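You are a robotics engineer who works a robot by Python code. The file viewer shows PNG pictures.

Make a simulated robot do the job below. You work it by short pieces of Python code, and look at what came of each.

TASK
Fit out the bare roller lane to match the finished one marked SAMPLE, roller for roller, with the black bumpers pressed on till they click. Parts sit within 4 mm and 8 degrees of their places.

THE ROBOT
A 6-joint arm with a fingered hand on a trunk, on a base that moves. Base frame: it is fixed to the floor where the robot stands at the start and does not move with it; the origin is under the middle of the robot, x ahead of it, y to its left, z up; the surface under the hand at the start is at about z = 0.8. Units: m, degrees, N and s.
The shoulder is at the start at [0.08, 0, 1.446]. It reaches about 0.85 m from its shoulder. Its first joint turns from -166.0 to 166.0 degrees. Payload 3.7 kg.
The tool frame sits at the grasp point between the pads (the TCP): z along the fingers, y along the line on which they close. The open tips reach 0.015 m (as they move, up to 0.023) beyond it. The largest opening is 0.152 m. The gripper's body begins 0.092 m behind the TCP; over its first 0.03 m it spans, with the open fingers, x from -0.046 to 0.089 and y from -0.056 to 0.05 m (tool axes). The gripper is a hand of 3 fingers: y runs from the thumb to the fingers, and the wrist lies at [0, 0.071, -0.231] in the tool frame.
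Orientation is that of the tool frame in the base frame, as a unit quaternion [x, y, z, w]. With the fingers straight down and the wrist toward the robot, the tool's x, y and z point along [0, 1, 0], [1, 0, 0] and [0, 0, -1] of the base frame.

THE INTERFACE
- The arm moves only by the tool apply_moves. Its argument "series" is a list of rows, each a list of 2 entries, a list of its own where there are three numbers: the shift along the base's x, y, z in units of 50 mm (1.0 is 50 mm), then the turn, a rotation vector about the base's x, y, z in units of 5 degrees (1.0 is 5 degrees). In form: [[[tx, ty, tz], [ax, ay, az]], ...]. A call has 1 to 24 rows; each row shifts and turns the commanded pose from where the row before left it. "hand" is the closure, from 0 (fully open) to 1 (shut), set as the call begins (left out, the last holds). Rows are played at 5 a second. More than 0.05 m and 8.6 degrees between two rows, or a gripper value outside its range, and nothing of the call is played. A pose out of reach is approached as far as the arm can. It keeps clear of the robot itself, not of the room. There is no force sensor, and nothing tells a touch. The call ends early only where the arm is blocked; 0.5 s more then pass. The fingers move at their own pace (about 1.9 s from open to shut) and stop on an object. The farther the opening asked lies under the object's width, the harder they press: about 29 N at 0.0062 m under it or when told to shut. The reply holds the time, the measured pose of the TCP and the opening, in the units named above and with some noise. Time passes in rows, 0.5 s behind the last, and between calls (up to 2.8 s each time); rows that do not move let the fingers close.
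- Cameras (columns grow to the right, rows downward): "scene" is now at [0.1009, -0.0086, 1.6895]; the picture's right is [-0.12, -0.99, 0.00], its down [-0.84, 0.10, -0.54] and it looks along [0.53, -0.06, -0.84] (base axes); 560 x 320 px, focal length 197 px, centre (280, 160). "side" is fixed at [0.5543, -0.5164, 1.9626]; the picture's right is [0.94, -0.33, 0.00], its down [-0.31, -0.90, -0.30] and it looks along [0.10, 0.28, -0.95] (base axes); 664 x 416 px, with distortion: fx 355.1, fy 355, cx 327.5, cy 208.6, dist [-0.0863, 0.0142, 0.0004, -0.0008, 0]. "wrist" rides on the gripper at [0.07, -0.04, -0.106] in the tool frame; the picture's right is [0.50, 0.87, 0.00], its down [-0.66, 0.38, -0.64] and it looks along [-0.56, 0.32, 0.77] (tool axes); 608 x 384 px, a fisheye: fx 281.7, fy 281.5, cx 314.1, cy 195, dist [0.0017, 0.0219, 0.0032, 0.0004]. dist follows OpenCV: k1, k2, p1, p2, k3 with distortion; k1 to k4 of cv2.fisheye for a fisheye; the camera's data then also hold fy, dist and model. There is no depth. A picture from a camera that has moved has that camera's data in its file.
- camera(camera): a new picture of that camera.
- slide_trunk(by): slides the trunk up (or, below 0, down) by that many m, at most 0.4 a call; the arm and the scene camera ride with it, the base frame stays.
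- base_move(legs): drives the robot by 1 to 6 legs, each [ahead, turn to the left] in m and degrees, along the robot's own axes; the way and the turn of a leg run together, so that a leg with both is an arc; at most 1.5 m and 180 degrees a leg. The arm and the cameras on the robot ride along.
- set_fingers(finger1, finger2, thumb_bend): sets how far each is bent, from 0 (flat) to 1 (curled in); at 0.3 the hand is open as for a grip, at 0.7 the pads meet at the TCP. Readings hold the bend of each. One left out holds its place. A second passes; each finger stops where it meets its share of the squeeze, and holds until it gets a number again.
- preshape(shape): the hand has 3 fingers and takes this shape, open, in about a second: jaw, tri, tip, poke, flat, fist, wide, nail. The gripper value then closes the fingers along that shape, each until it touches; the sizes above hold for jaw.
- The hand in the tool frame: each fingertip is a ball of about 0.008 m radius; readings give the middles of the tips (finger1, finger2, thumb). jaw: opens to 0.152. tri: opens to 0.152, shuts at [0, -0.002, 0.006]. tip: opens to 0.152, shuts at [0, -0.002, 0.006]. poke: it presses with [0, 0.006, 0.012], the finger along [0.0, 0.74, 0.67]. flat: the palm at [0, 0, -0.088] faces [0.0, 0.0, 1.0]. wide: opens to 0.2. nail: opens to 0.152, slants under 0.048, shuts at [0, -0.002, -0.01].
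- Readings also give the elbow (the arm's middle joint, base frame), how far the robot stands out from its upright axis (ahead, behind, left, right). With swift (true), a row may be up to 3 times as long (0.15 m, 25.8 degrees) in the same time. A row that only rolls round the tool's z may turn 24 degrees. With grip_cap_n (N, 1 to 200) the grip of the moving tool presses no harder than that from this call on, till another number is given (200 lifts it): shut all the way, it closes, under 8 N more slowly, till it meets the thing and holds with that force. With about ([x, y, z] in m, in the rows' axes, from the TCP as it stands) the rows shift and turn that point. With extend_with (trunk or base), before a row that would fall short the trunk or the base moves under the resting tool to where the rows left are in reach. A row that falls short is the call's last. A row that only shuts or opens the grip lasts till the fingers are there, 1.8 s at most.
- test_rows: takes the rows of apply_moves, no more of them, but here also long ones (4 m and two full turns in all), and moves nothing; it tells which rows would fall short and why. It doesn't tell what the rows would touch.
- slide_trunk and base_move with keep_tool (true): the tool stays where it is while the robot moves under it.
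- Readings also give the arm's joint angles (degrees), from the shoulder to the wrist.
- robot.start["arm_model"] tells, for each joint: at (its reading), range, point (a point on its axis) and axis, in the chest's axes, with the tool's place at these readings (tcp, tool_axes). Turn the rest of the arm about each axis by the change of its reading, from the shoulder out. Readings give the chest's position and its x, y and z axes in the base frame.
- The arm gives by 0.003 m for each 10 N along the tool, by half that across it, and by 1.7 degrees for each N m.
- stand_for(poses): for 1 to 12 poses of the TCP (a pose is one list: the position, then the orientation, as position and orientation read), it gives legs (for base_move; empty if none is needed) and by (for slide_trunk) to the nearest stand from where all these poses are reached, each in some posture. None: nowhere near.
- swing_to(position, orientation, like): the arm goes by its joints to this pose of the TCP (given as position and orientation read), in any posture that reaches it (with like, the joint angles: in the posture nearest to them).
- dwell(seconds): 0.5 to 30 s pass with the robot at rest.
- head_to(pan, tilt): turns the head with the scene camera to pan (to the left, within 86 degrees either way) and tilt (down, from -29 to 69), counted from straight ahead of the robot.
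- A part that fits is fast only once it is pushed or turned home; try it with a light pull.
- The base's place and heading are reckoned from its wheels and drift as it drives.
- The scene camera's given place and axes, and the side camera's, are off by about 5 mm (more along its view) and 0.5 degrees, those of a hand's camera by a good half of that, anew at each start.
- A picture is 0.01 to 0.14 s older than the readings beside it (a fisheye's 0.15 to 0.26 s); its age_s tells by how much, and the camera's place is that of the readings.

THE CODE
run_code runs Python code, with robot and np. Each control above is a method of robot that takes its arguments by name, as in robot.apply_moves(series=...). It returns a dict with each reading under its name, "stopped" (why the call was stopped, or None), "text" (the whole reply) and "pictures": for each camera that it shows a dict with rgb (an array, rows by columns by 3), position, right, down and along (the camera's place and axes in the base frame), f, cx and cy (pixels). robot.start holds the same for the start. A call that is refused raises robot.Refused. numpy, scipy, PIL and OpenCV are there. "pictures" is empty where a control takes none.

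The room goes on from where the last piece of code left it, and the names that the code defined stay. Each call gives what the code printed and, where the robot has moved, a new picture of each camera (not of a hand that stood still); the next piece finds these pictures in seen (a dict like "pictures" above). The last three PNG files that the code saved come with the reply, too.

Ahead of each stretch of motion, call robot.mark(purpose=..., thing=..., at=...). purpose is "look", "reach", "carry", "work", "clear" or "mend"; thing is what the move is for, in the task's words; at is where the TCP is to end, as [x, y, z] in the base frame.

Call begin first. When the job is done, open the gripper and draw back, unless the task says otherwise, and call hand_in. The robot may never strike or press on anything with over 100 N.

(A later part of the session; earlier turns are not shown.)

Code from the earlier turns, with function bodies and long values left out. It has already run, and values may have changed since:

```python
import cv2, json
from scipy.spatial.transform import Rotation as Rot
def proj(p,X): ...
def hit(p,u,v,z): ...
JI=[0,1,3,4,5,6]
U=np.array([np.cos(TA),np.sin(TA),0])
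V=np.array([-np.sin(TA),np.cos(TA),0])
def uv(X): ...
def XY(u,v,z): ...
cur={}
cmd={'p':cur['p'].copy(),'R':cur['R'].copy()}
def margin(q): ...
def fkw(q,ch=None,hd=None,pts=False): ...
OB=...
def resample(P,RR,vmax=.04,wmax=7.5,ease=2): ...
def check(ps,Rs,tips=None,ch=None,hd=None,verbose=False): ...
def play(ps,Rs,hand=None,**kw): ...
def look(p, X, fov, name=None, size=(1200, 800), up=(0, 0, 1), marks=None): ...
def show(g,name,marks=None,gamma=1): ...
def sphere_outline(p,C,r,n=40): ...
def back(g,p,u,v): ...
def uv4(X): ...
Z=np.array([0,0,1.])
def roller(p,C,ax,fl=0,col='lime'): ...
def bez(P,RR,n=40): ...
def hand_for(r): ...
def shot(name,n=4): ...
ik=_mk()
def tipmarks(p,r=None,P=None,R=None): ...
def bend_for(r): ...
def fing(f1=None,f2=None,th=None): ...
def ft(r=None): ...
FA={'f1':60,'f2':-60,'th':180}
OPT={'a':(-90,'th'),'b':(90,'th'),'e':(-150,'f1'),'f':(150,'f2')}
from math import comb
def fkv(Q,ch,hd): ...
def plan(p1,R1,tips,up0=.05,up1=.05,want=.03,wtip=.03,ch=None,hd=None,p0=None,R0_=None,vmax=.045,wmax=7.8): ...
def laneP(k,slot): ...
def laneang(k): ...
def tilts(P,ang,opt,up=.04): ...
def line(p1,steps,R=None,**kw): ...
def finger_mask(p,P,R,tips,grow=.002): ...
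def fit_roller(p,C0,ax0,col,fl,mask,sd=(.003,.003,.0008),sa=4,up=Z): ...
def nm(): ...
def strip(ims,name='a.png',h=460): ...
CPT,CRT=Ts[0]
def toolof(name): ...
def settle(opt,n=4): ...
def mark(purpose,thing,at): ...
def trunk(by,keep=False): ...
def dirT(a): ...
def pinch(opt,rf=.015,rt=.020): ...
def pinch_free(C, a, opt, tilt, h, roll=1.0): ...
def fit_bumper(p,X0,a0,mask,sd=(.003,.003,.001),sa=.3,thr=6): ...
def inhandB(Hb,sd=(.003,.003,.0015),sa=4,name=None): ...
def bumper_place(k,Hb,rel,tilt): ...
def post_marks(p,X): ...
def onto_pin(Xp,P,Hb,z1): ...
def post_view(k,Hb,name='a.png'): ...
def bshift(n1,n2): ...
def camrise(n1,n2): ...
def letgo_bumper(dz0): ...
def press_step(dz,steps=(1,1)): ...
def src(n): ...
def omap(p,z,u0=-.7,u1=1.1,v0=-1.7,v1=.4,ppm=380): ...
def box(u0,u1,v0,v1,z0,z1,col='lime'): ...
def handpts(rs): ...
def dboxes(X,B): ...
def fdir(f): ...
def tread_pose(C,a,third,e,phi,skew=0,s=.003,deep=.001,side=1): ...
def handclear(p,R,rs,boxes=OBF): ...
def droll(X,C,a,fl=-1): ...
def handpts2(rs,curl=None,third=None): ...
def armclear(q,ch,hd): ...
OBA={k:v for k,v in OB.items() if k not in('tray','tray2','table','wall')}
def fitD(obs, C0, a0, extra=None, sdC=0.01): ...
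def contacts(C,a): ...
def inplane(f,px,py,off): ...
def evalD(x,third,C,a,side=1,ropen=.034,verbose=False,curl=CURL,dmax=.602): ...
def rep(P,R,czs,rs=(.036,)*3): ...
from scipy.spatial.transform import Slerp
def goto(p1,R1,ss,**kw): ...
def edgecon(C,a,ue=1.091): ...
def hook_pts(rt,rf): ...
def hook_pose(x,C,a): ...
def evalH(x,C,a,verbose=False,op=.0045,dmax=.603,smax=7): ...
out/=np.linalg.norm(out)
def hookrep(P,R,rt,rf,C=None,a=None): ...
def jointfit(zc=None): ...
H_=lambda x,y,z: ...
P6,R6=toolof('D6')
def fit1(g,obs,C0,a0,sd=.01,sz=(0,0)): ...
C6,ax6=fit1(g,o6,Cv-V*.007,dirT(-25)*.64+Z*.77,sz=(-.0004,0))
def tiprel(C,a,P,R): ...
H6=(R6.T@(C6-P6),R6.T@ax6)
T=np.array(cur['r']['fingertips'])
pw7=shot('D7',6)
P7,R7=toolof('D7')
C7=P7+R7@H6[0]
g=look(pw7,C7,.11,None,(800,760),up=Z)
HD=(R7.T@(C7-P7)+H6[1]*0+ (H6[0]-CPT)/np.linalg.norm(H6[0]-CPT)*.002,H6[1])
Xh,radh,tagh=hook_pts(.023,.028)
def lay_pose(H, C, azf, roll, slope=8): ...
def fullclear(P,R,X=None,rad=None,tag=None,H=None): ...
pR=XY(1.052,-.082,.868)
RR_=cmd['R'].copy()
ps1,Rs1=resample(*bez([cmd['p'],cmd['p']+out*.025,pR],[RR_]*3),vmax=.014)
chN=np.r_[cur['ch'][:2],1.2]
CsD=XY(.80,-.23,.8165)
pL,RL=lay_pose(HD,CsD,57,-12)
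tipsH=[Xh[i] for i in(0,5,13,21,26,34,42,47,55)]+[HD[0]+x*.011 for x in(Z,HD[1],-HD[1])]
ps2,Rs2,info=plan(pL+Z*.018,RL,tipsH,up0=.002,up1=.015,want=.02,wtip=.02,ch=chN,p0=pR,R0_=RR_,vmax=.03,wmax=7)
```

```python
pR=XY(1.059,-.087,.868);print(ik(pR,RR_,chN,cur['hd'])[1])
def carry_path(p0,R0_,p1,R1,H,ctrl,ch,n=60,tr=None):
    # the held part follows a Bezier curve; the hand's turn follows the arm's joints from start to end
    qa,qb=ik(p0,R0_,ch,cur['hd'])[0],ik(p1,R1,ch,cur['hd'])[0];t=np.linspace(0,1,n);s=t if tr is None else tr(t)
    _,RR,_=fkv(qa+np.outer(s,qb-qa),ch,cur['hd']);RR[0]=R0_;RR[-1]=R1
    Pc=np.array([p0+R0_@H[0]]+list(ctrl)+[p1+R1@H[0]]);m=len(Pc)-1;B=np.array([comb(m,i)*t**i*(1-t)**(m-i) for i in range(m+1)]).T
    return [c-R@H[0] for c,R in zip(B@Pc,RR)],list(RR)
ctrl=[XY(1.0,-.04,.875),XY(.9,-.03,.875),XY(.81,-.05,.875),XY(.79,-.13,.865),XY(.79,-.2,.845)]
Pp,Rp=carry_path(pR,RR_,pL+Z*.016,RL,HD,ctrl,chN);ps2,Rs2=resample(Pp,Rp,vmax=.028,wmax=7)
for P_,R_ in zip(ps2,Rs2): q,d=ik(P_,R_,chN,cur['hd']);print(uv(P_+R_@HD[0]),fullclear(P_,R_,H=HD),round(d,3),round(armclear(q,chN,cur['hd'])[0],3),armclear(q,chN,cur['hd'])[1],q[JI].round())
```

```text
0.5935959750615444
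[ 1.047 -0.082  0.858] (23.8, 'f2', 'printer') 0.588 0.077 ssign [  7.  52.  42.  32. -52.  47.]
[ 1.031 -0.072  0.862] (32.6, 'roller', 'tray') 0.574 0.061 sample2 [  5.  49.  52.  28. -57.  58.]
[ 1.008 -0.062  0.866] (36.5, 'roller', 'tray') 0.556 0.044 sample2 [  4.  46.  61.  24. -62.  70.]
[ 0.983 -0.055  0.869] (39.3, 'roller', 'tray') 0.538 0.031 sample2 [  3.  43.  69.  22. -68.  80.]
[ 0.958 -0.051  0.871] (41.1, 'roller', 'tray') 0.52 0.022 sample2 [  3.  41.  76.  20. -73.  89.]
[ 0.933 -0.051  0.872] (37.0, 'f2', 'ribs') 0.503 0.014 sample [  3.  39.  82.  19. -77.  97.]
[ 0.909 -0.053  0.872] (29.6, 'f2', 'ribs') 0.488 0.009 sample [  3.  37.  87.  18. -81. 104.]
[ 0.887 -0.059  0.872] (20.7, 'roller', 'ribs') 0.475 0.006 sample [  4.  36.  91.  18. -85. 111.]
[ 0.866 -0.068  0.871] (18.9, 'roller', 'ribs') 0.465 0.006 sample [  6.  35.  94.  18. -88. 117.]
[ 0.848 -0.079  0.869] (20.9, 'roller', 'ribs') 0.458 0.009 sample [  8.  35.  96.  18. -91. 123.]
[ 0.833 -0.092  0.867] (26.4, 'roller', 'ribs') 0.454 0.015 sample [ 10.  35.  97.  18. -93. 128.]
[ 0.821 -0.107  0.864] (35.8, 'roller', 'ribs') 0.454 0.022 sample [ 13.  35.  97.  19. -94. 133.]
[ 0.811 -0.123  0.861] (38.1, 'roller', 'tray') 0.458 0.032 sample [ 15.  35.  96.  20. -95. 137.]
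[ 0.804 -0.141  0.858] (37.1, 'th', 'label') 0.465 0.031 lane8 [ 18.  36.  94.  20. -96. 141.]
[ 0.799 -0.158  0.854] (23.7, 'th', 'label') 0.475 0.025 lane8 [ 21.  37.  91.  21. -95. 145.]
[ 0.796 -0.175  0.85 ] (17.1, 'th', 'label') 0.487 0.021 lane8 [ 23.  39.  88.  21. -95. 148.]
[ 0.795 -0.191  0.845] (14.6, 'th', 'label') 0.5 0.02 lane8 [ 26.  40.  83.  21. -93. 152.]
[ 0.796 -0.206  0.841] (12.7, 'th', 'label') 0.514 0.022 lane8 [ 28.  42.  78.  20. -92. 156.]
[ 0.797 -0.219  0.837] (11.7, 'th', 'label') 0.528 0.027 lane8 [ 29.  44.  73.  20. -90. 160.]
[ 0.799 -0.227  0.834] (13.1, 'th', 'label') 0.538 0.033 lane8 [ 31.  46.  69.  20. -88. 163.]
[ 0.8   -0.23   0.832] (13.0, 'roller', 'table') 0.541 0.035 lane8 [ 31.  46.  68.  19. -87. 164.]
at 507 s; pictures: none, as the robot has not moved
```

```python
pR=XY(1.056,-.086,.870);chN=np.r_[cur['ch'][:2],1.222];print(ik(pR,RR_,chN,cur['hd'])[1])
CsD=XY(.796,-.235,.8165);pL,RL=lay_pose(HD,CsD,57,-12)
mark('mend','yellow roller, to the free table beside the lane',pL)
ps1,Rs1=resample(*bez([cmd['p'],cmd['p']+out*.025,pR],[RR_]*3),vmax=.014)
play(ps1,Rs1);ft()
if cur['r']['stopped'] is None:
    trunk(1.222-cur['ch'][2],True);ft();print(cur['r']['fingertips'])
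pw8=shot('D8',6);P8,R8=toolof('D8');C8=P8+R8@HD[0]
g=look(pw8,C8,.11,None,(800,760),up=Z)
strip([show(g,None,[],.7),show(g,None,roller(pw8,C8,R8@HD[1],-1)+tipmarks(pw8,None,P8,R8),.7)],'a.png',h=760)
```

```text
0.5977414846266131
t 508.7 err [-0.2 -0.3 -2.3] [-0.07  0.36 -0.2 ] q [  7.5  64.2  61.4  25.5 -79.4  61.3] chest [ 0.21837334 -0.04589831  0.9947    ] bend [0.96, 0.59, 0.56] open 0.0259
t 508.7 r [20.5 27.8 23. ] z [-38.7   8.5  -4.6] bend [0.96, 0.59, 0.56] stopped None
t 512.7 [ 1.0562 -0.0862  0.8674] [ 1.0561 -0.0861  0.8687] [ 0.21937027 -0.04539222  1.2203    ] [  7.4  53.7  34.1  35.8 -46.3  39.9]
t 512.7 r [20.5 27.8 23. ] z [-38.7   8.5  -4.6] bend [0.96, 0.59, 0.56] stopped None
[[-0.0174, -0.0108, -0.0387], [-0.0241, 0.0138, 0.0085], [0.0006, -0.023, -0.0046]]
at 513 s; pictures: scene, wrist, side, a.png
```

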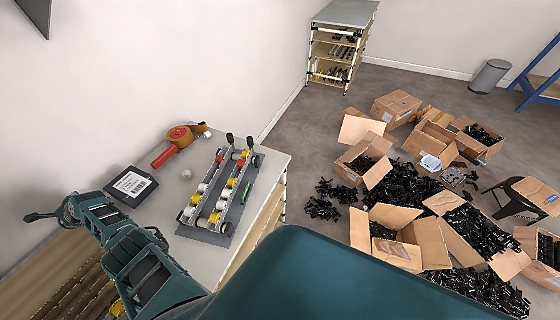

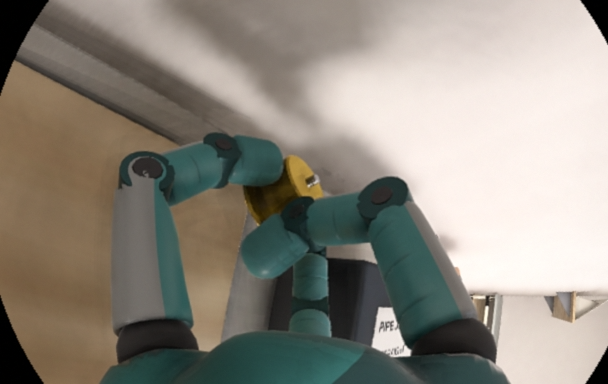

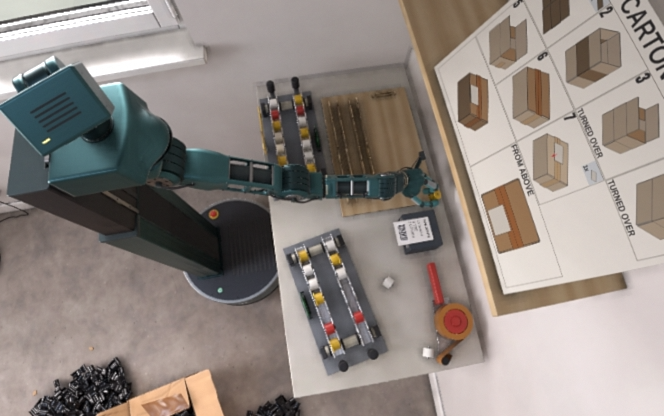

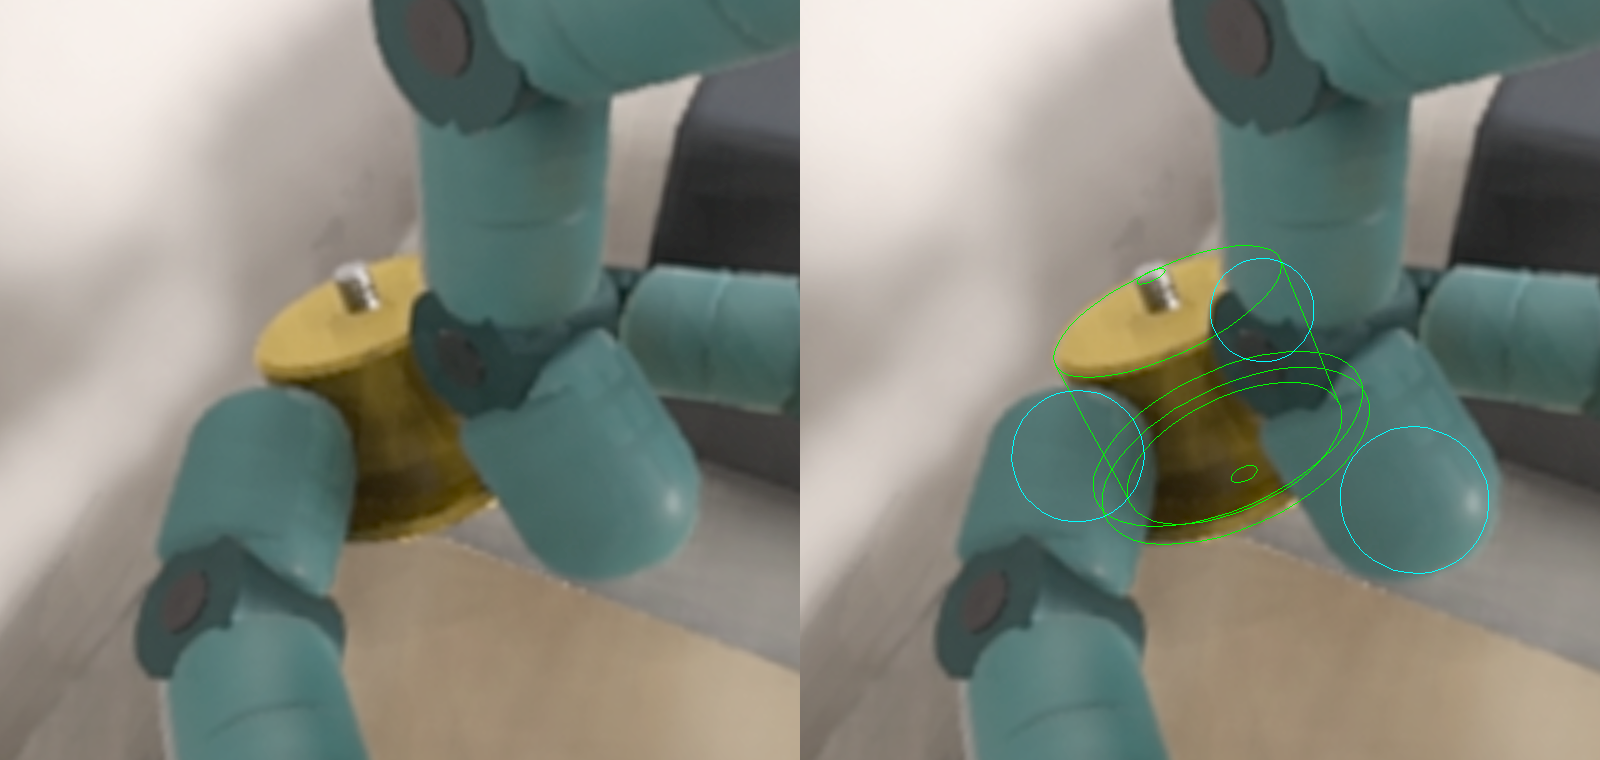

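```python
pL,RL=lay_pose(HD,CsD,57,-12,10)
Pp,Rp=carry_path(cmd['p'],cmd['R'],pL+Z*.014,RL,HD,ctrl,cur['ch']);ps2,Rs2=resample(Pp,Rp,vmax=.027,wmax=6.5)
m1=min(fullclear(P_,R_,H=HD) for P_,R_ in zip(ps2,Rs2));m2=min(armclear(ik(P_,R_,cur['ch'],cur['hd'])[0],cur['ch'],cur['hd']) for P_,R_ in zip(ps2,Rs2));print(len(ps2),m1,m2);check(ps2,Rs2)
assert m1[0]>8 and m2[0]>.012 and len(ps2)<=24
play(ps2,Rs2);ft();print(cur['r']['fingertips'])
pw9=shot('D9',6);P9,R9=toolof('D9');C9=P9+R9@HD[0]
g=look(pw9,C9,.11,None,(800,760),up=Z)
strip([show(g,None,[],.7),show(g,None,roller(pw9,C9,R9@HD[1],-1)+tipmarks(pw9,None,P9,R9),.7)],'a.png',h=760)
```

```text
22 (11.0, 'roller', 'table') (np.float64(0.01672434726287876), 'sample')
rows 22 margin 9.7 dmax 0.592 jump 12 {'upper': (0.017, 'sample'), 'fore': (0.027, 'sample'), 'wrist': (0.058, 'lane4'), 'cam': (0.056, 'label')} end q [ 33.  45.  65.  22. -84. 162.]
t 517.6 err [-0.5  0.8  0.2] [ 0.03 -0.22  0.17] q [ 32.9  44.5  66.3  22.3 -84.4 162.4] chest [ 0.21927027 -0.04539283  1.2202    ] bend [0.96, 0.59, 0.56] open 0.0259
t 517.6 r [20.5 27.8 23. ] z [-38.7   8.5  -4.6] bend [0.96, 0.59, 0.56] stopped None
[[-0.0174, -0.0108, -0.0387], [-0.0241, 0.0138, 0.0085], [0.0006, -0.023, -0.0046]]
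at 518 s; pictures: scene, wrist, side, a.png
```

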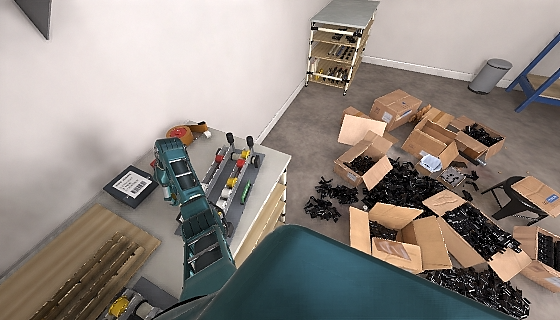

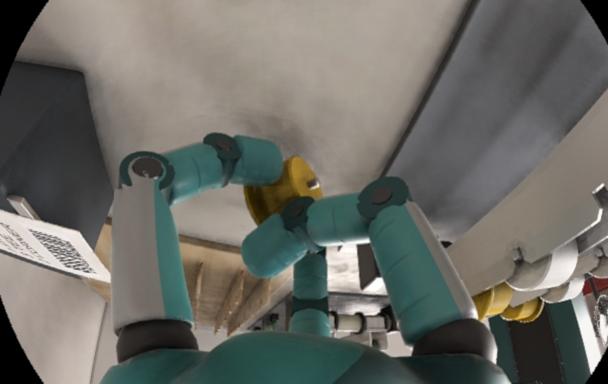

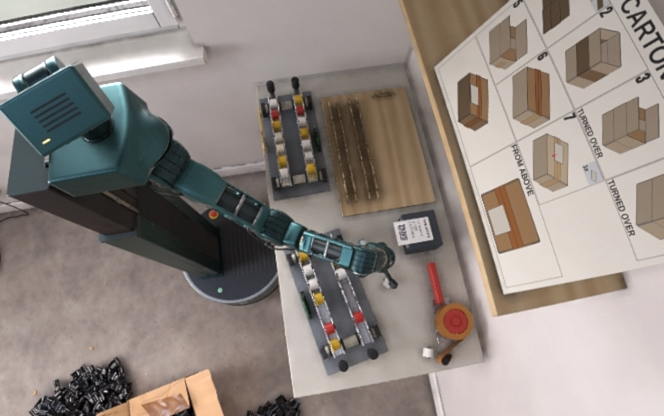

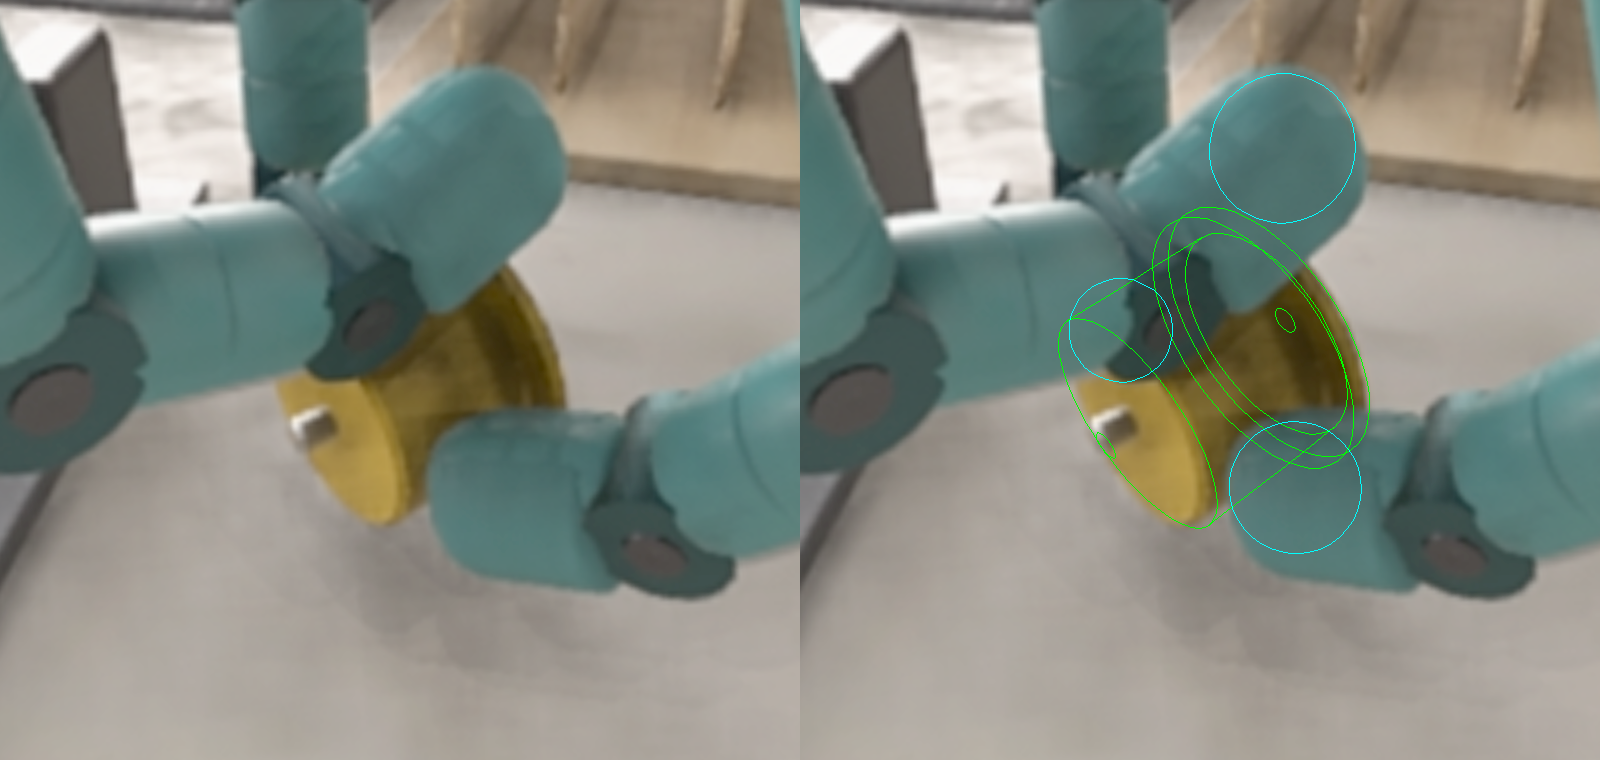

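```python
line(cmd['p']-Z*.015,[.12,.42,.74,.93,1]);ft()
mark('clear','yellow roller',cmd['p']+Z*.04)
fing(None,bend_for(.036),bend_for(.042));print(cur['r']['fingertips'])
pw9=shot('D10',6);P9,R9=toolof('D10');C9=P9+R9@HD[0];print(uv4(C9))
g=look(pw9,C9,.13,None,(800,760),up=Z)
strip([show(g,None,[],.7),show(g,None,roller(pw9,C9,R9@HD[1],-1)+tipmarks(pw9,None,P9,R9),.7)],'a.png',h=760)
```

```text
t 519.0 err [-1.   0.1  1.3] [-0.   -0.39  0.25] q [ 33.   44.   63.9  22.5 -81.8 161.1] chest [ 0.21917027 -0.04539344  1.2203    ] bend [0.96, 0.59, 0.56] open 0.0255
t 519.0 r [20.5 27.8 23. ] z [-38.7   8.5  -4.6] bend [0.96, 0.59, 0.56] stopped None
t 520.2 r [20.5 36.  32.7] z [-38.7   6.1  -0.9] bend [0.96, 0.55, 0.53] stopped None
[[-0.0174, -0.0108, -0.0387], [-0.0316, 0.0173, 0.0061], [-0.0003, -0.0327, -0.0009]]
[ 0.7962 -0.2353  0.8174]
at 520 s; pictures: scene, wrist, side, a.png
```

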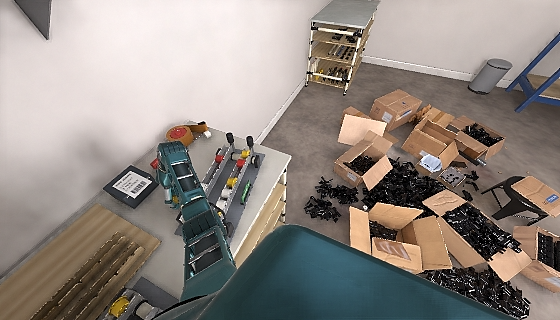

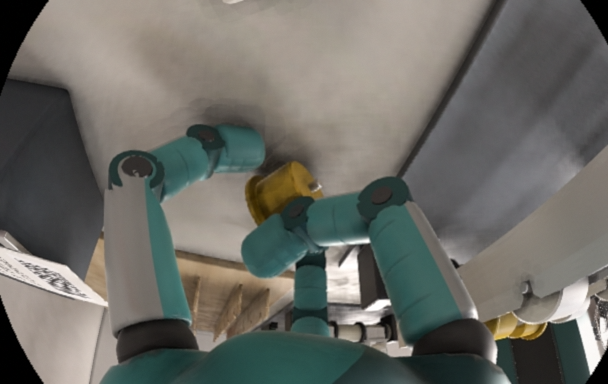

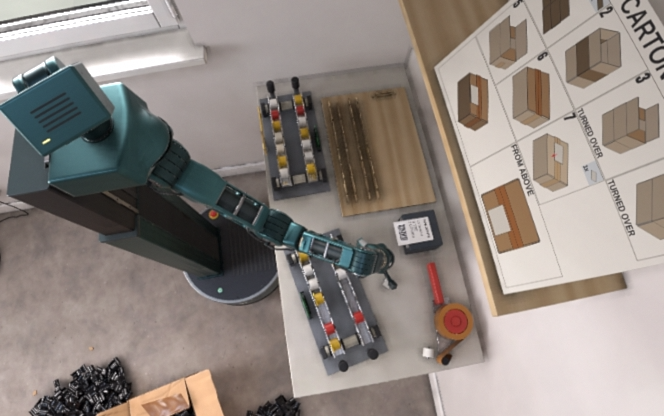

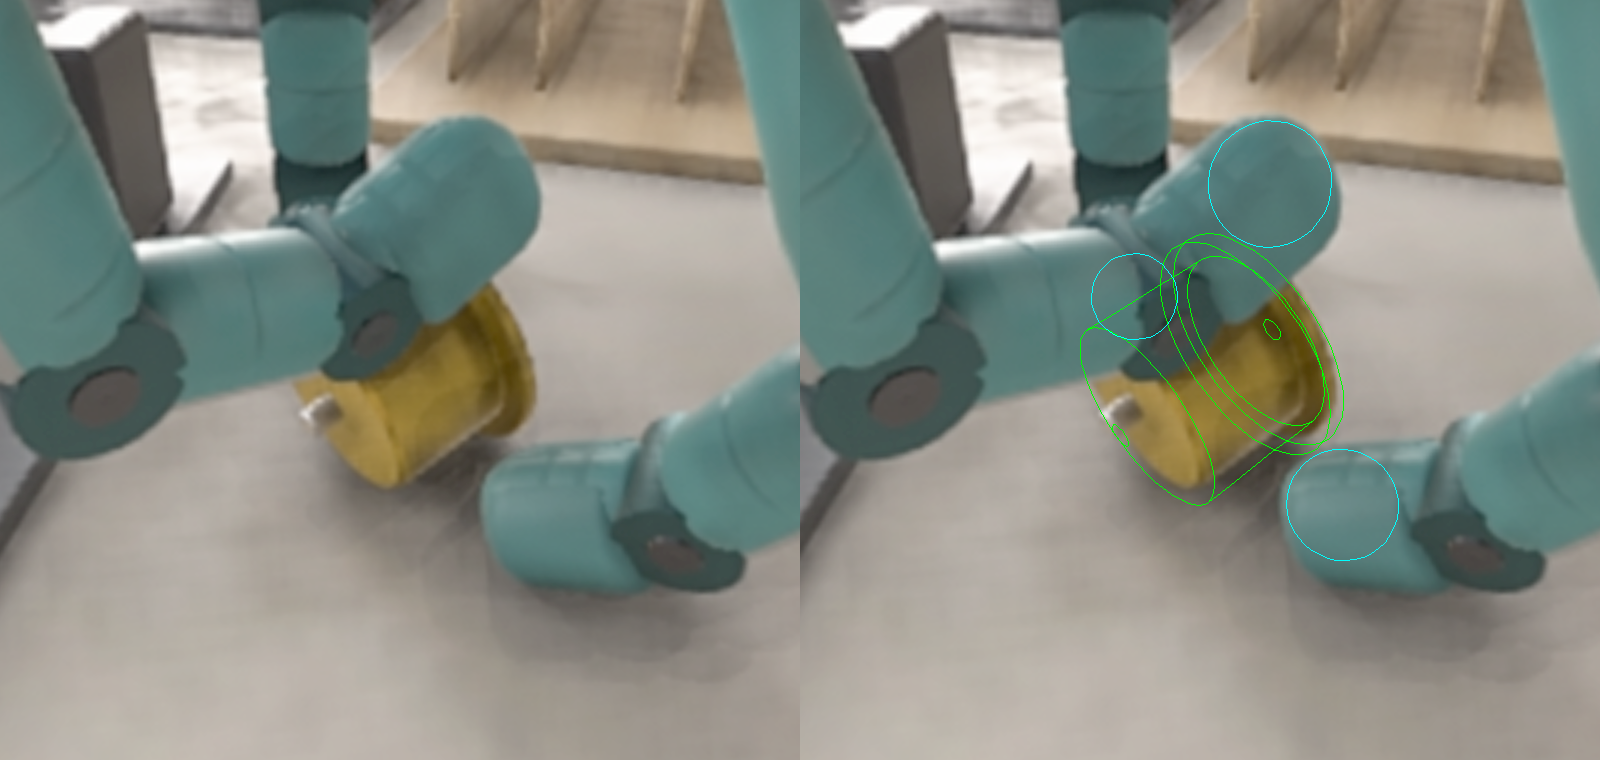

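```python
line(cmd['p']+Z*.042,[.07,.28,.6,.88,1]);ft()
pw=shot('D11',6);P9,R9=toolof('D11')
aY=dirT(57)*np.cos(np.radians(11))+Z*np.sin(np.radians(11));CY=XY(.793,-.233,.8153)
m=finger_mask(pw,P9,R9,cur['r']['fingertips'])
Xc_,rc_,tc_=hook_pts(.033,.036)
for x,rr,t in zip(Xc_,rc_,tc_):
    if t in FA: cv2.fillConvexPoly(m,np.round(proj(pw,sphere_outline(pw,P9+R9@x,max(rr,.0105)+.002,16))).astype(np.int32),1)
for it in range(3): CY,aY,e=fit_roller(pw,CY,aY,'Y',1,m,sd=(.004,.004,.001),sa=5)
print(uv4(CY),np.degrees(np.arctan2(aY@V,aY@U)),np.degrees(np.arcsin(aY[2])))
g=look(pw,CY,.11,None,(800,760),up=Z)
strip([show(g,None,[],.7),show(g,None,roller(pw,CY,aY,1),.7)],'a.png',h=760)
for opt in 'ebaf': print(opt,tilts(CY+Z*.0105,57,opt),tilts(laneP(1,3),laneang(1),opt))
```

```text
t 521.7 err [-0.2  1.6  0.3] [-0.07 -0.3   0.26] q [ 32.9  46.   69.2  22.2 -88.5 163.9] chest [ 0.21927088 -0.04549282  1.2202    ] bend [0.96, 0.55, 0.53] open 0.0321
t 521.7 r [20.5 36.2 32.3] z [-38.7   5.7  -1.9] bend [0.96, 0.55, 0.53] stopped None
roller fit: shift (axial, along, up) mm [2.5 0.2 0.9] axis deg [ 1.1 -0.3] n 65 rms px 0.41
roller fit: shift (axial, along, up) mm [-0.1  0.2  0.3] axis deg [0.1 0.2] n 65 rms px 0.4
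roller fit: shift (axial, along, up) mm [-0.1  0.1  0.2] axis deg [0.  0.2] n 65 rms px 0.39
[ 0.7945 -0.2316  0.8171] 55.77784866399671 11.077383461295817
e [34, 36] [20, 22, 24, 26, 28, 30, 32, 34, 36]
b [28, 30, 32, 34, 36] [6, 8, 10, 12, 14, 16, 18, 20, 22, 24, 26, 28, 30, 32, 34, 36]
a [] []
f [6, 8, 10, 12, 14, 16, 18, 20, 22] [6, 8, 10, 12, 14, 16, 18, 20, 22, 24, 26, 28, 30]
at 522 s; pictures: scene, wrist, side, a.png
```

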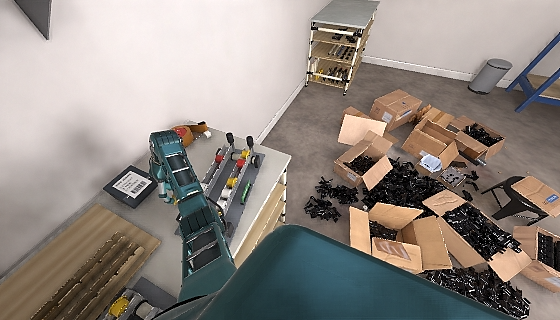

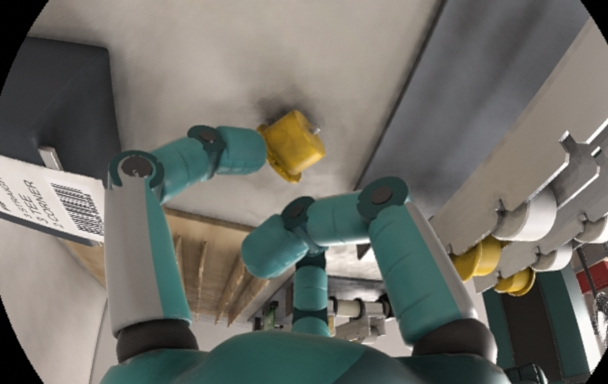

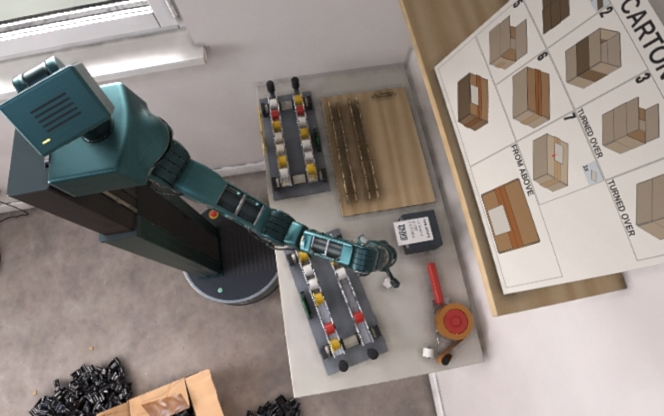

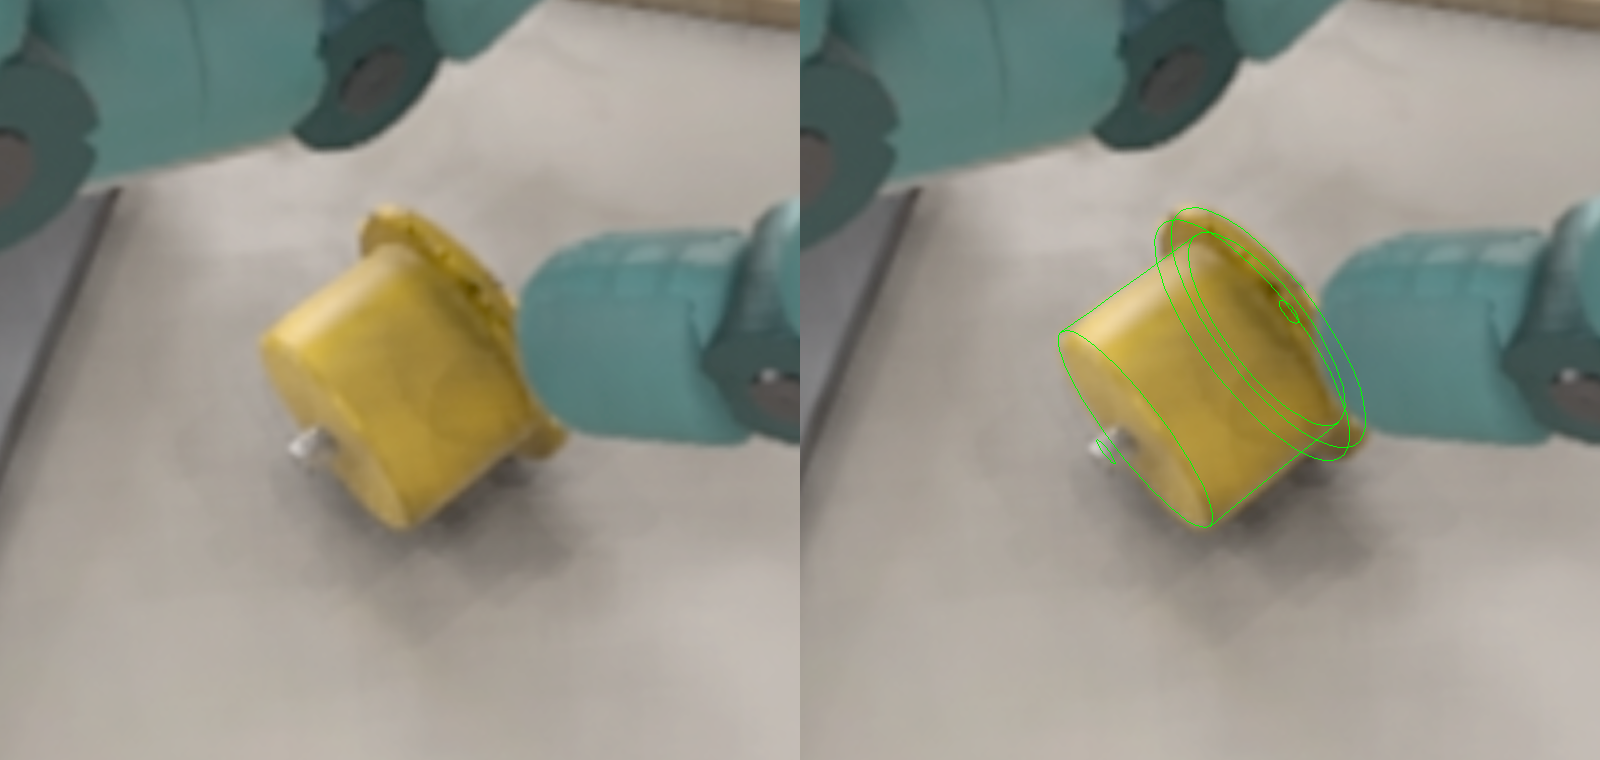

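```python
opt='f';CY0=CY.copy();CY0[2]=.816
pP,RP_,upP=pinch_free(CY0,aY,opt,14,.0108);print(uv4(pP),uv(upP))
Xf,radf,tagf=handpts([.03,.084,.03])
OBA.pop('A',None);OBA['A']=OB['A']
for P_ in(pP,pP+upP*.028): q,d=ik(P_,RP_,cur['ch'],cur['hd']);print(fullclear(P_,RP_,Xf,radf,tagf),q[JI].round(),round(d,3),armclear(q,cur['ch'],cur['hd']))
ps,Rs=resample(*bez([cmd['p'],(cmd['p']+pP+upP*.03)/2+Z*.006,pP+upP*.03],[cmd['R'],Slerp([0,1],Rot.from_matrix([cmd['R'],RP_]))(.5).as_matrix(),RP_]),vmax=.02,wmax=7)
Xg,radg,tagg=handpts([.03]*3)
for P_,R_ in zip(ps,Rs): q,d=ik(P_,R_,cur['ch'],cur['hd']);print(uv(P_),fullclear(P_,R_,Xg,radg,tagg),round((droll(P_+Xg@R_.T,CY0,-aY)-radg).min()*1e3,1),q[JI].round(),round(d,3))
```

```text
[ 0.7845 -0.2292  0.835 ] [-0.108 -0.159  0.981]
(14.3, 'f2', 'lane7') [ 36.  49.  54.  45. -94. 130.] 0.57 (np.float64(0.06870646177315262), 'lane8')
(10.8, 'f2', 'lane7') [ 37.  50.  58.  46. -97. 134.] 0.562 (np.float64(0.07341615153292214), 'lane8')
[ 0.789 -0.246  0.856] (25.2, 'th', 'label') 13.2 [ 33.  46.  69.  23. -89. 163.] 0.54
[ 0.788 -0.245  0.858] (24.9, 'th', 'label') 12.9 [ 33.  47.  68.  27. -90. 159.] 0.541
[ 0.787 -0.243  0.861] (26.4, 'th', 'label') 12.7 [ 34.  47.  67.  31. -91. 154.] 0.543
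[ 0.786 -0.24   0.863] (29.6, 'th', 'label') 13.1 [ 35.  48.  66.  35. -93. 149.] 0.546
[ 0.784 -0.238  0.864] (33.3, 'th', 'label') 13.9 [ 36.  48.  64.  39. -94. 144.] 0.55
[ 0.783 -0.236  0.864] (37.1, 'th', 'label') 15.0 [ 36.  49.  62.  42. -96. 139.] 0.555
[ 0.782 -0.235  0.865] (36.7, 'f2', 'lane6') 16.0 [ 37.  50.  59.  45. -97. 135.] 0.56
[ 0.781 -0.234  0.864] (35.4, 'f2', 'lane6') 16.3 [ 37.  50.  58.  46. -98. 134.] 0.562
at 522 s; pictures: none, as the robot has not moved
```

```python
mark('mend','yellow roller, regrip by its end faces',pP)
play(ps,Rs,hand=float(hand_for(.030)),grip_cap_n=12);ft()
n_=nm();pw=shot(n_,6);P9,R9=toolof(n_);m=finger_mask(pw,P9,R9,cur['r']['fingertips']);C_,a_=CY0.copy(),aY.copy()
for it in range(3): C_,a_,e=fit_roller(pw,C_,a_,'Y',1,m,sd=(.004,.004,.0007),sa=4)
print(uv4(C_),np.degrees(np.arctan2(a_@V,a_@U)),np.degrees(np.arcsin(a_[2])),uv4(P9-cmd['p']))
g=look(pw,C_,.11,None,(800,760),up=Z)
strip([show(g,None,[],.7),show(g,None,roller(pw,C_,a_,1)+tipmarks(pw,None,P9,R9),.7)],'a.png',h=760)
```

```text
t 523.8 err [-0.8  1.  -0.3] [0.33 0.27 0.04] q [ 36.9  50.5  58.   45.8 -97.6 133.8] chest [ 0.21917149 -0.04559343  1.2202    ] bend [0.61, 0.61, 0.58] open 0.0417
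t 523.8 r [25.2 25.3 29.2] z [5.3 5.3 5.6] bend [0.61, 0.61, 0.58] stopped None
roller fit: shift (axial, along, up) mm [-0.2  0.3  2.3] axis deg [3.6 6.1] n 88 rms px 0.47
roller fit: shift (axial, along, up) mm [0.  0.2 0.3] axis deg [-0.  0.] n 88 rms px 0.45
roller fit: shift (axial, along, up) mm [0.  0.1 0.1] axis deg [ 0. -0.] n 88 rms px 0.45
[ 0.7946 -0.2325  0.8186] 52.047690770311576 17.13025462210385 [0.0013 0.0003 0.0012]
at 524 s; pictures: scene, wrist, side, a.png
```

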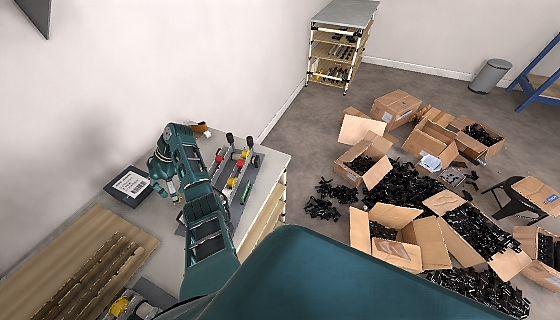

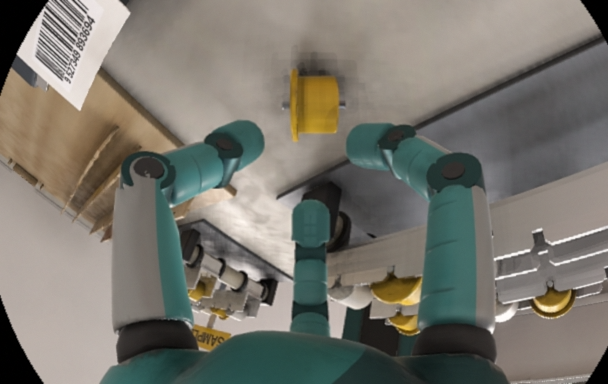

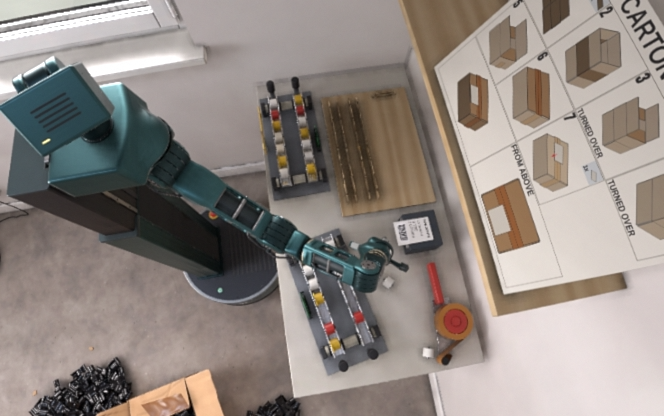

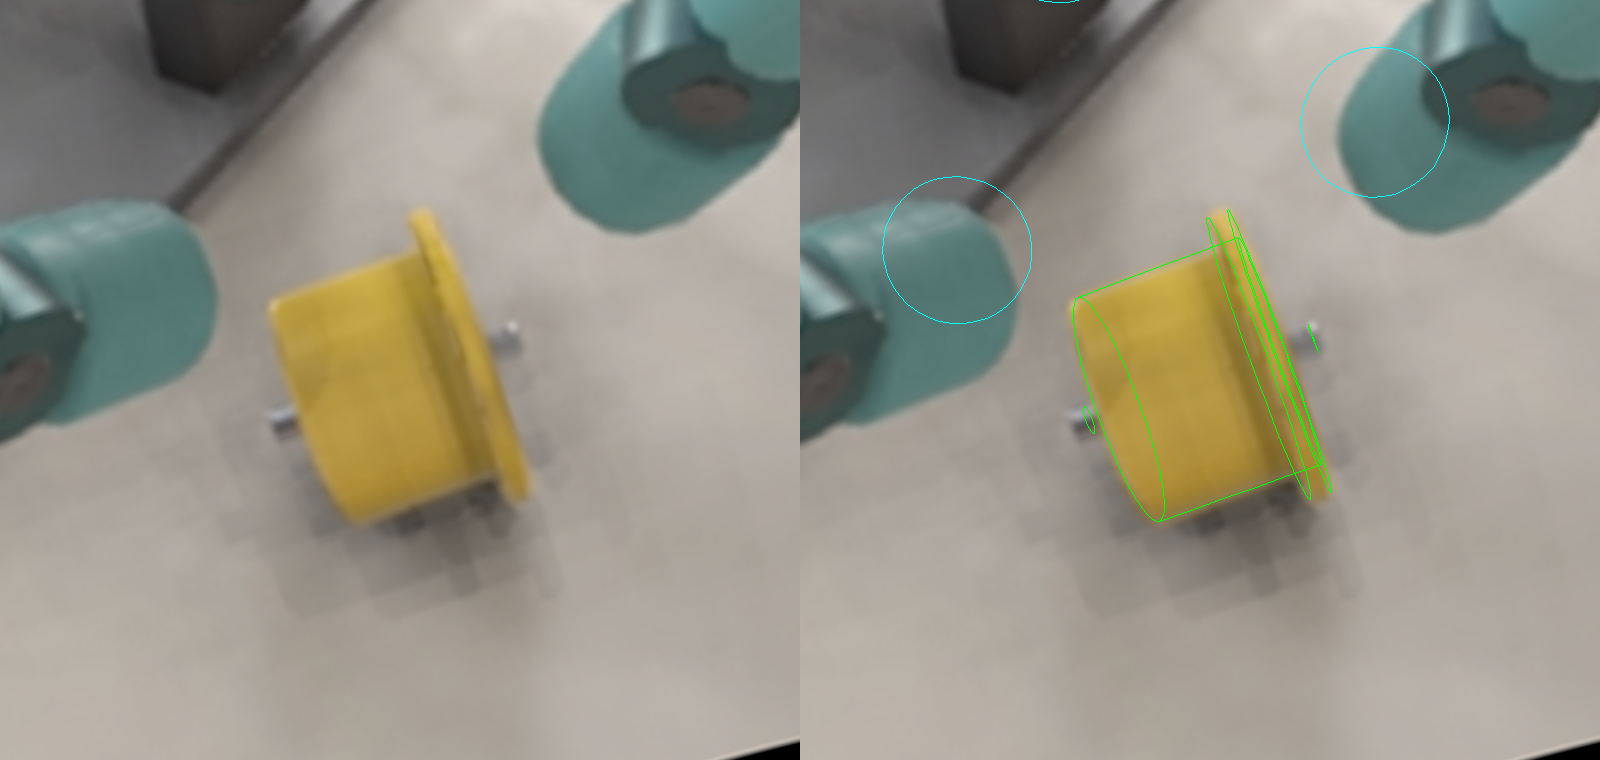

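```python
C_,a_=CY0+Z*.0005,aY.copy()
for it in range(2): C_,a_,e=fit_roller(pw,C_,a_,'Y',1,m,sd=(.004,.004,.0002),sa=.5)
off=P9-cmd['p'];print(uv4(C_),uv4(off),uv4(cur['p']-cmd['p']))
offm=(off+(cur['p']-cmd['p']))/2*.4;Cc=C_-off+offm;Cc[2]=.8158;print('aim',uv4(Cc))
pP,RP_,upP=pinch_free(Cc,aY,opt,14,.0108)
goto(pP,RP_,[.08,.3,.6,.85,.97,1]);ft()
n_=nm();pw=shot(n_,6);P9,R9=toolof(n_);m=finger_mask(pw,P9,R9,cur['r']['fingertips']);C_=Cc+(P9-cmd['p']);a_=aY.copy()
for it in range(2): C_,a_,e=fit_roller(pw,C_,a_,'Y',1,m,sd=(.003,.003,.001),sa=1)
def pinchrel(C,a,P,R,opt):
    T=[P+R@np.array(t) for t,f in zip(cur['r']['fingertips'],FA) if f!=OPT[opt][1]];up=Z-a*a[2];up/=np.linalg.norm(up);s=np.cross(a,up)
    for t in T: d=t-C;print('tip axial %.1f side %.1f up %.1f'%(d@a*1e3,d@s*1e3,d@up*1e3))
pinchrel(C_,a_,P9,R9,opt)
g=look(pw,C_,.11,None,(800,760),up=Z)
strip([show(g,None,[],.7),show(g,None,roller(pw,C_,a_,1)+tipmarks(pw,None,P9,R9),.7)],'a.png',h=760)
```

```text
roller fit: shift (axial, along, up) mm [-1.  -0.4  0.8] axis deg [0.3 1.7] n 90 rms px 0.84
roller fit: shift (axial, along, up) mm [0.3 0.2 0.3] axis deg [1.6 2.3] n 90 rms px 0.64
[ 0.7938 -0.2322  0.8174] [0.0013 0.0003 0.0012] [-0.001   0.0008 -0.0003]
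aim [ 0.7926 -0.2323  0.8158]
t 525.4 err [-0.  1. -0.] [ 0.33  0.3  -0.12] q [ 36.6  49.1  54.6  45.3 -93.9 130.6] chest [ 0.21927149 -0.04559282  1.2202    ] bend [0.59, 0.59, 0.58] open 0.0449
t 525.4 r [29.8 30.1 30.5] z [6.5 5.4 6.6] bend [0.59, 0.59, 0.58] stopped None
roller fit: shift (axial, along, up) mm [0.7 1.4 1.4] axis deg [3.1 4.8] n 96 rms px 0.52
roller fit: shift (axial, along, up) mm [0.1 0.2 0.2] axis deg [0.1 0. ] n 95 rms px 0.52
tip axial -25.6 side 3.4 up 9.9
tip axial 26.0 side 1.2 up 5.4
at 525 s; pictures: scene, wrist, side, a.png
```

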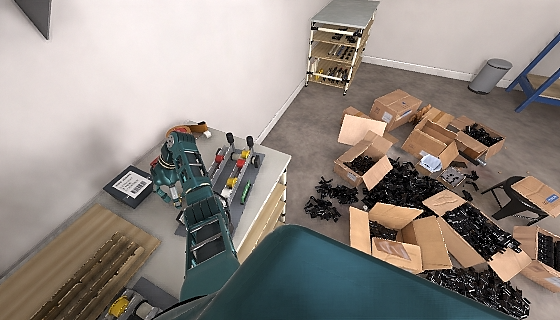

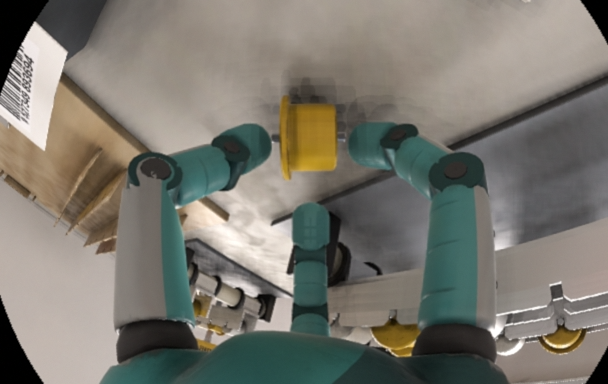

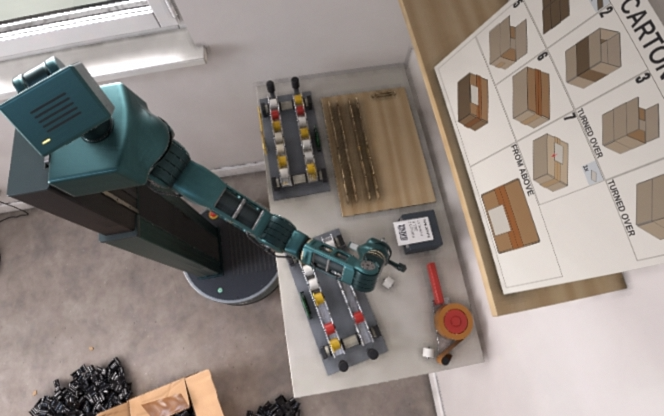

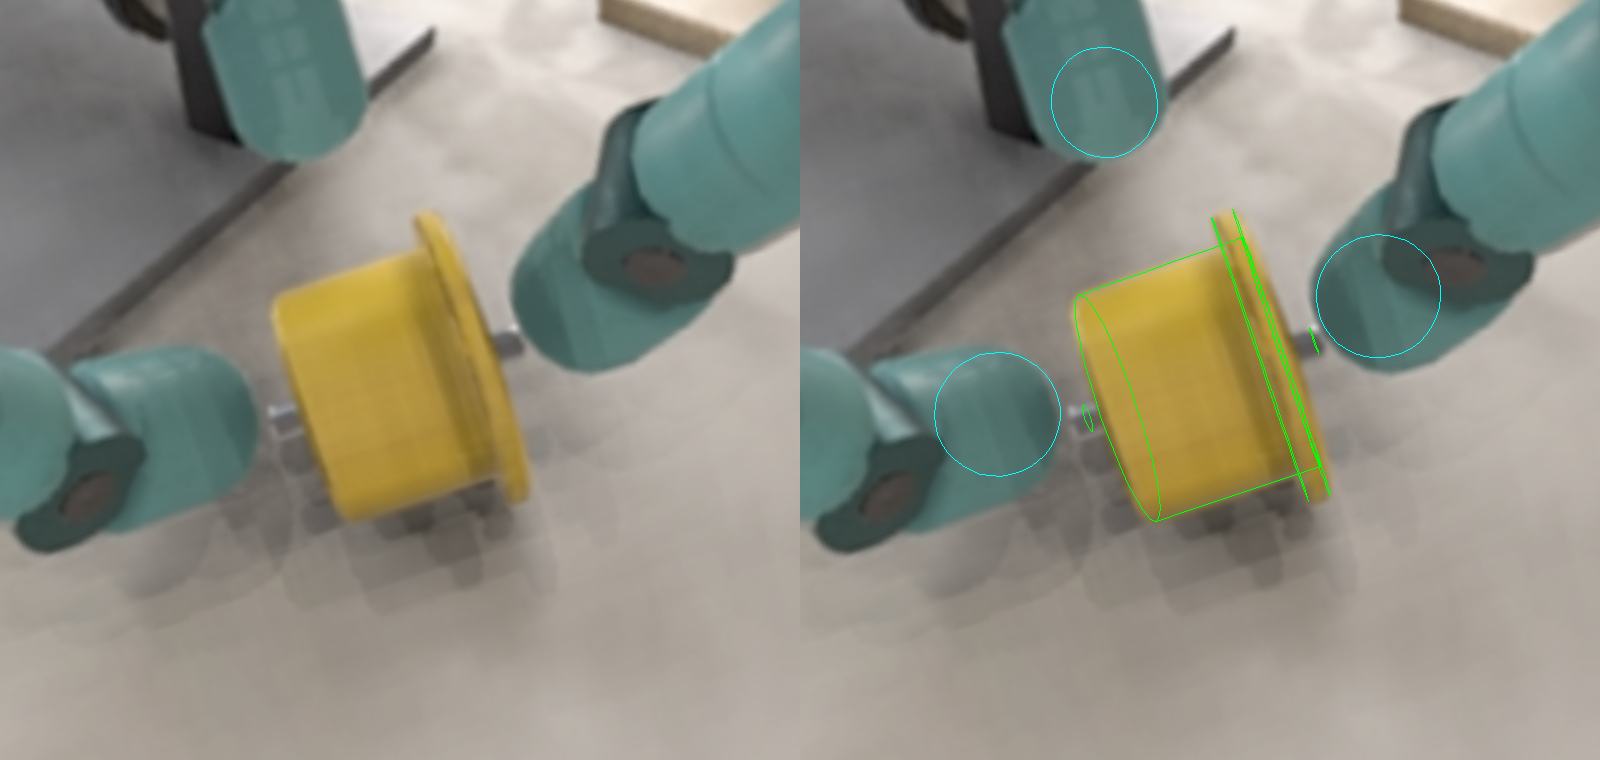

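```python
pins=[back(g,pw,284,418),back(g,pw,509,343)]
for z_ in(.8145,.816,.8175):
    A_=hit(pw,*pins[0],z_-.0148*.19);B_=hit(pw,*pins[1],z_+.0148*.19);Cm=(A_+B_)/2;am=(B_-A_)/np.linalg.norm(B_-A_)
    print(z_,uv4(Cm),'len %.1f az %.1f'%(np.linalg.norm(B_-A_)*1e3,np.degrees(np.arctan2(am@V,am@U))));pinchrel(Cm,am,P9,R9,opt)
print(uv4(P9-cmd['p']))
A_=hit(pw,*pins[0],.816-.0028);B_=hit(pw,*pins[1],.816+.0028);Cm=(A_+B_)/2;am=(B_-A_)/np.linalg.norm(B_-A_)
show(g,'a.png',roller(pw,Cm,am,1)+tipmarks(pw,None,P9,R9),.7)
```

```text
0.8145 [ 0.7907 -0.2308  0.8145] len 33.9 az 57.9
tip axial -26.8 side 4.4 up 10.9
tip axial 25.0 side 7.0 up 12.2
0.816 [ 0.7917 -0.2319  0.816 ] len 33.4 az 57.8
tip axial -26.6 side 3.1 up 9.4
tip axial 25.2 side 5.5 up 10.5
0.8175 [ 0.7927 -0.233   0.8175] len 32.9 az 57.6
tip axial -26.4 side 1.8 up 7.9
tip axial 25.4 side 4.1 up 8.9
[-0.0007 -0.0005  0.0008]
at 525 s; pictures: a.png
```

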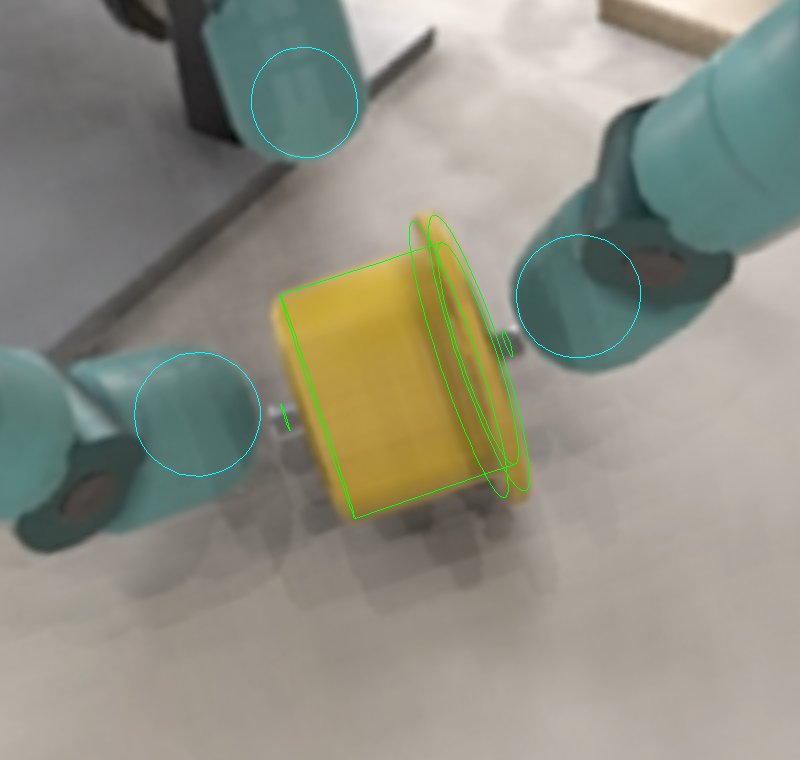

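```python
line(cmd['p']+upP*.0008,[1]);pinch(opt);settle(opt,2)
n_=nm();pw=shot(n_,6);P9,R9=toolof(n_);g=look(pw,Cm,.11,None,(800,760),up=Z)
strip([show(g,None,[],.7),show(g,None,roller(pw,Cm,am,1)+tipmarks(pw,None,P9,R9),.7)],'a.png',h=760);pinchrel(Cm,am,P9,R9,opt)
```

```text
t 525.9 err [-0.8  0.9  0.8] [ 0.33  0.3  -0.12] q [ 36.6  49.1  54.8  45.3 -94.  130.8] chest [ 0.21927088 -0.04549282  1.2202    ] bend [0.59, 0.59, 0.58] open 0.0449
t 527.2 r [24.4 30.1 19.5] z [8.4 5.4 6. ] bend [0.6, 0.59, 0.64] stopped None
tip gap 38.4
t 528.2 r [25.1 30.1 21.2] z [8.2 5.4 7. ] bend [0.6, 0.59, 0.63] stopped None
gap 40.1
tip axial -20.5 side 1.9 up 10.1
tip axial 19.5 side 1.9 up 12.8
at 528 s; pictures: scene, wrist, side, a.png
```

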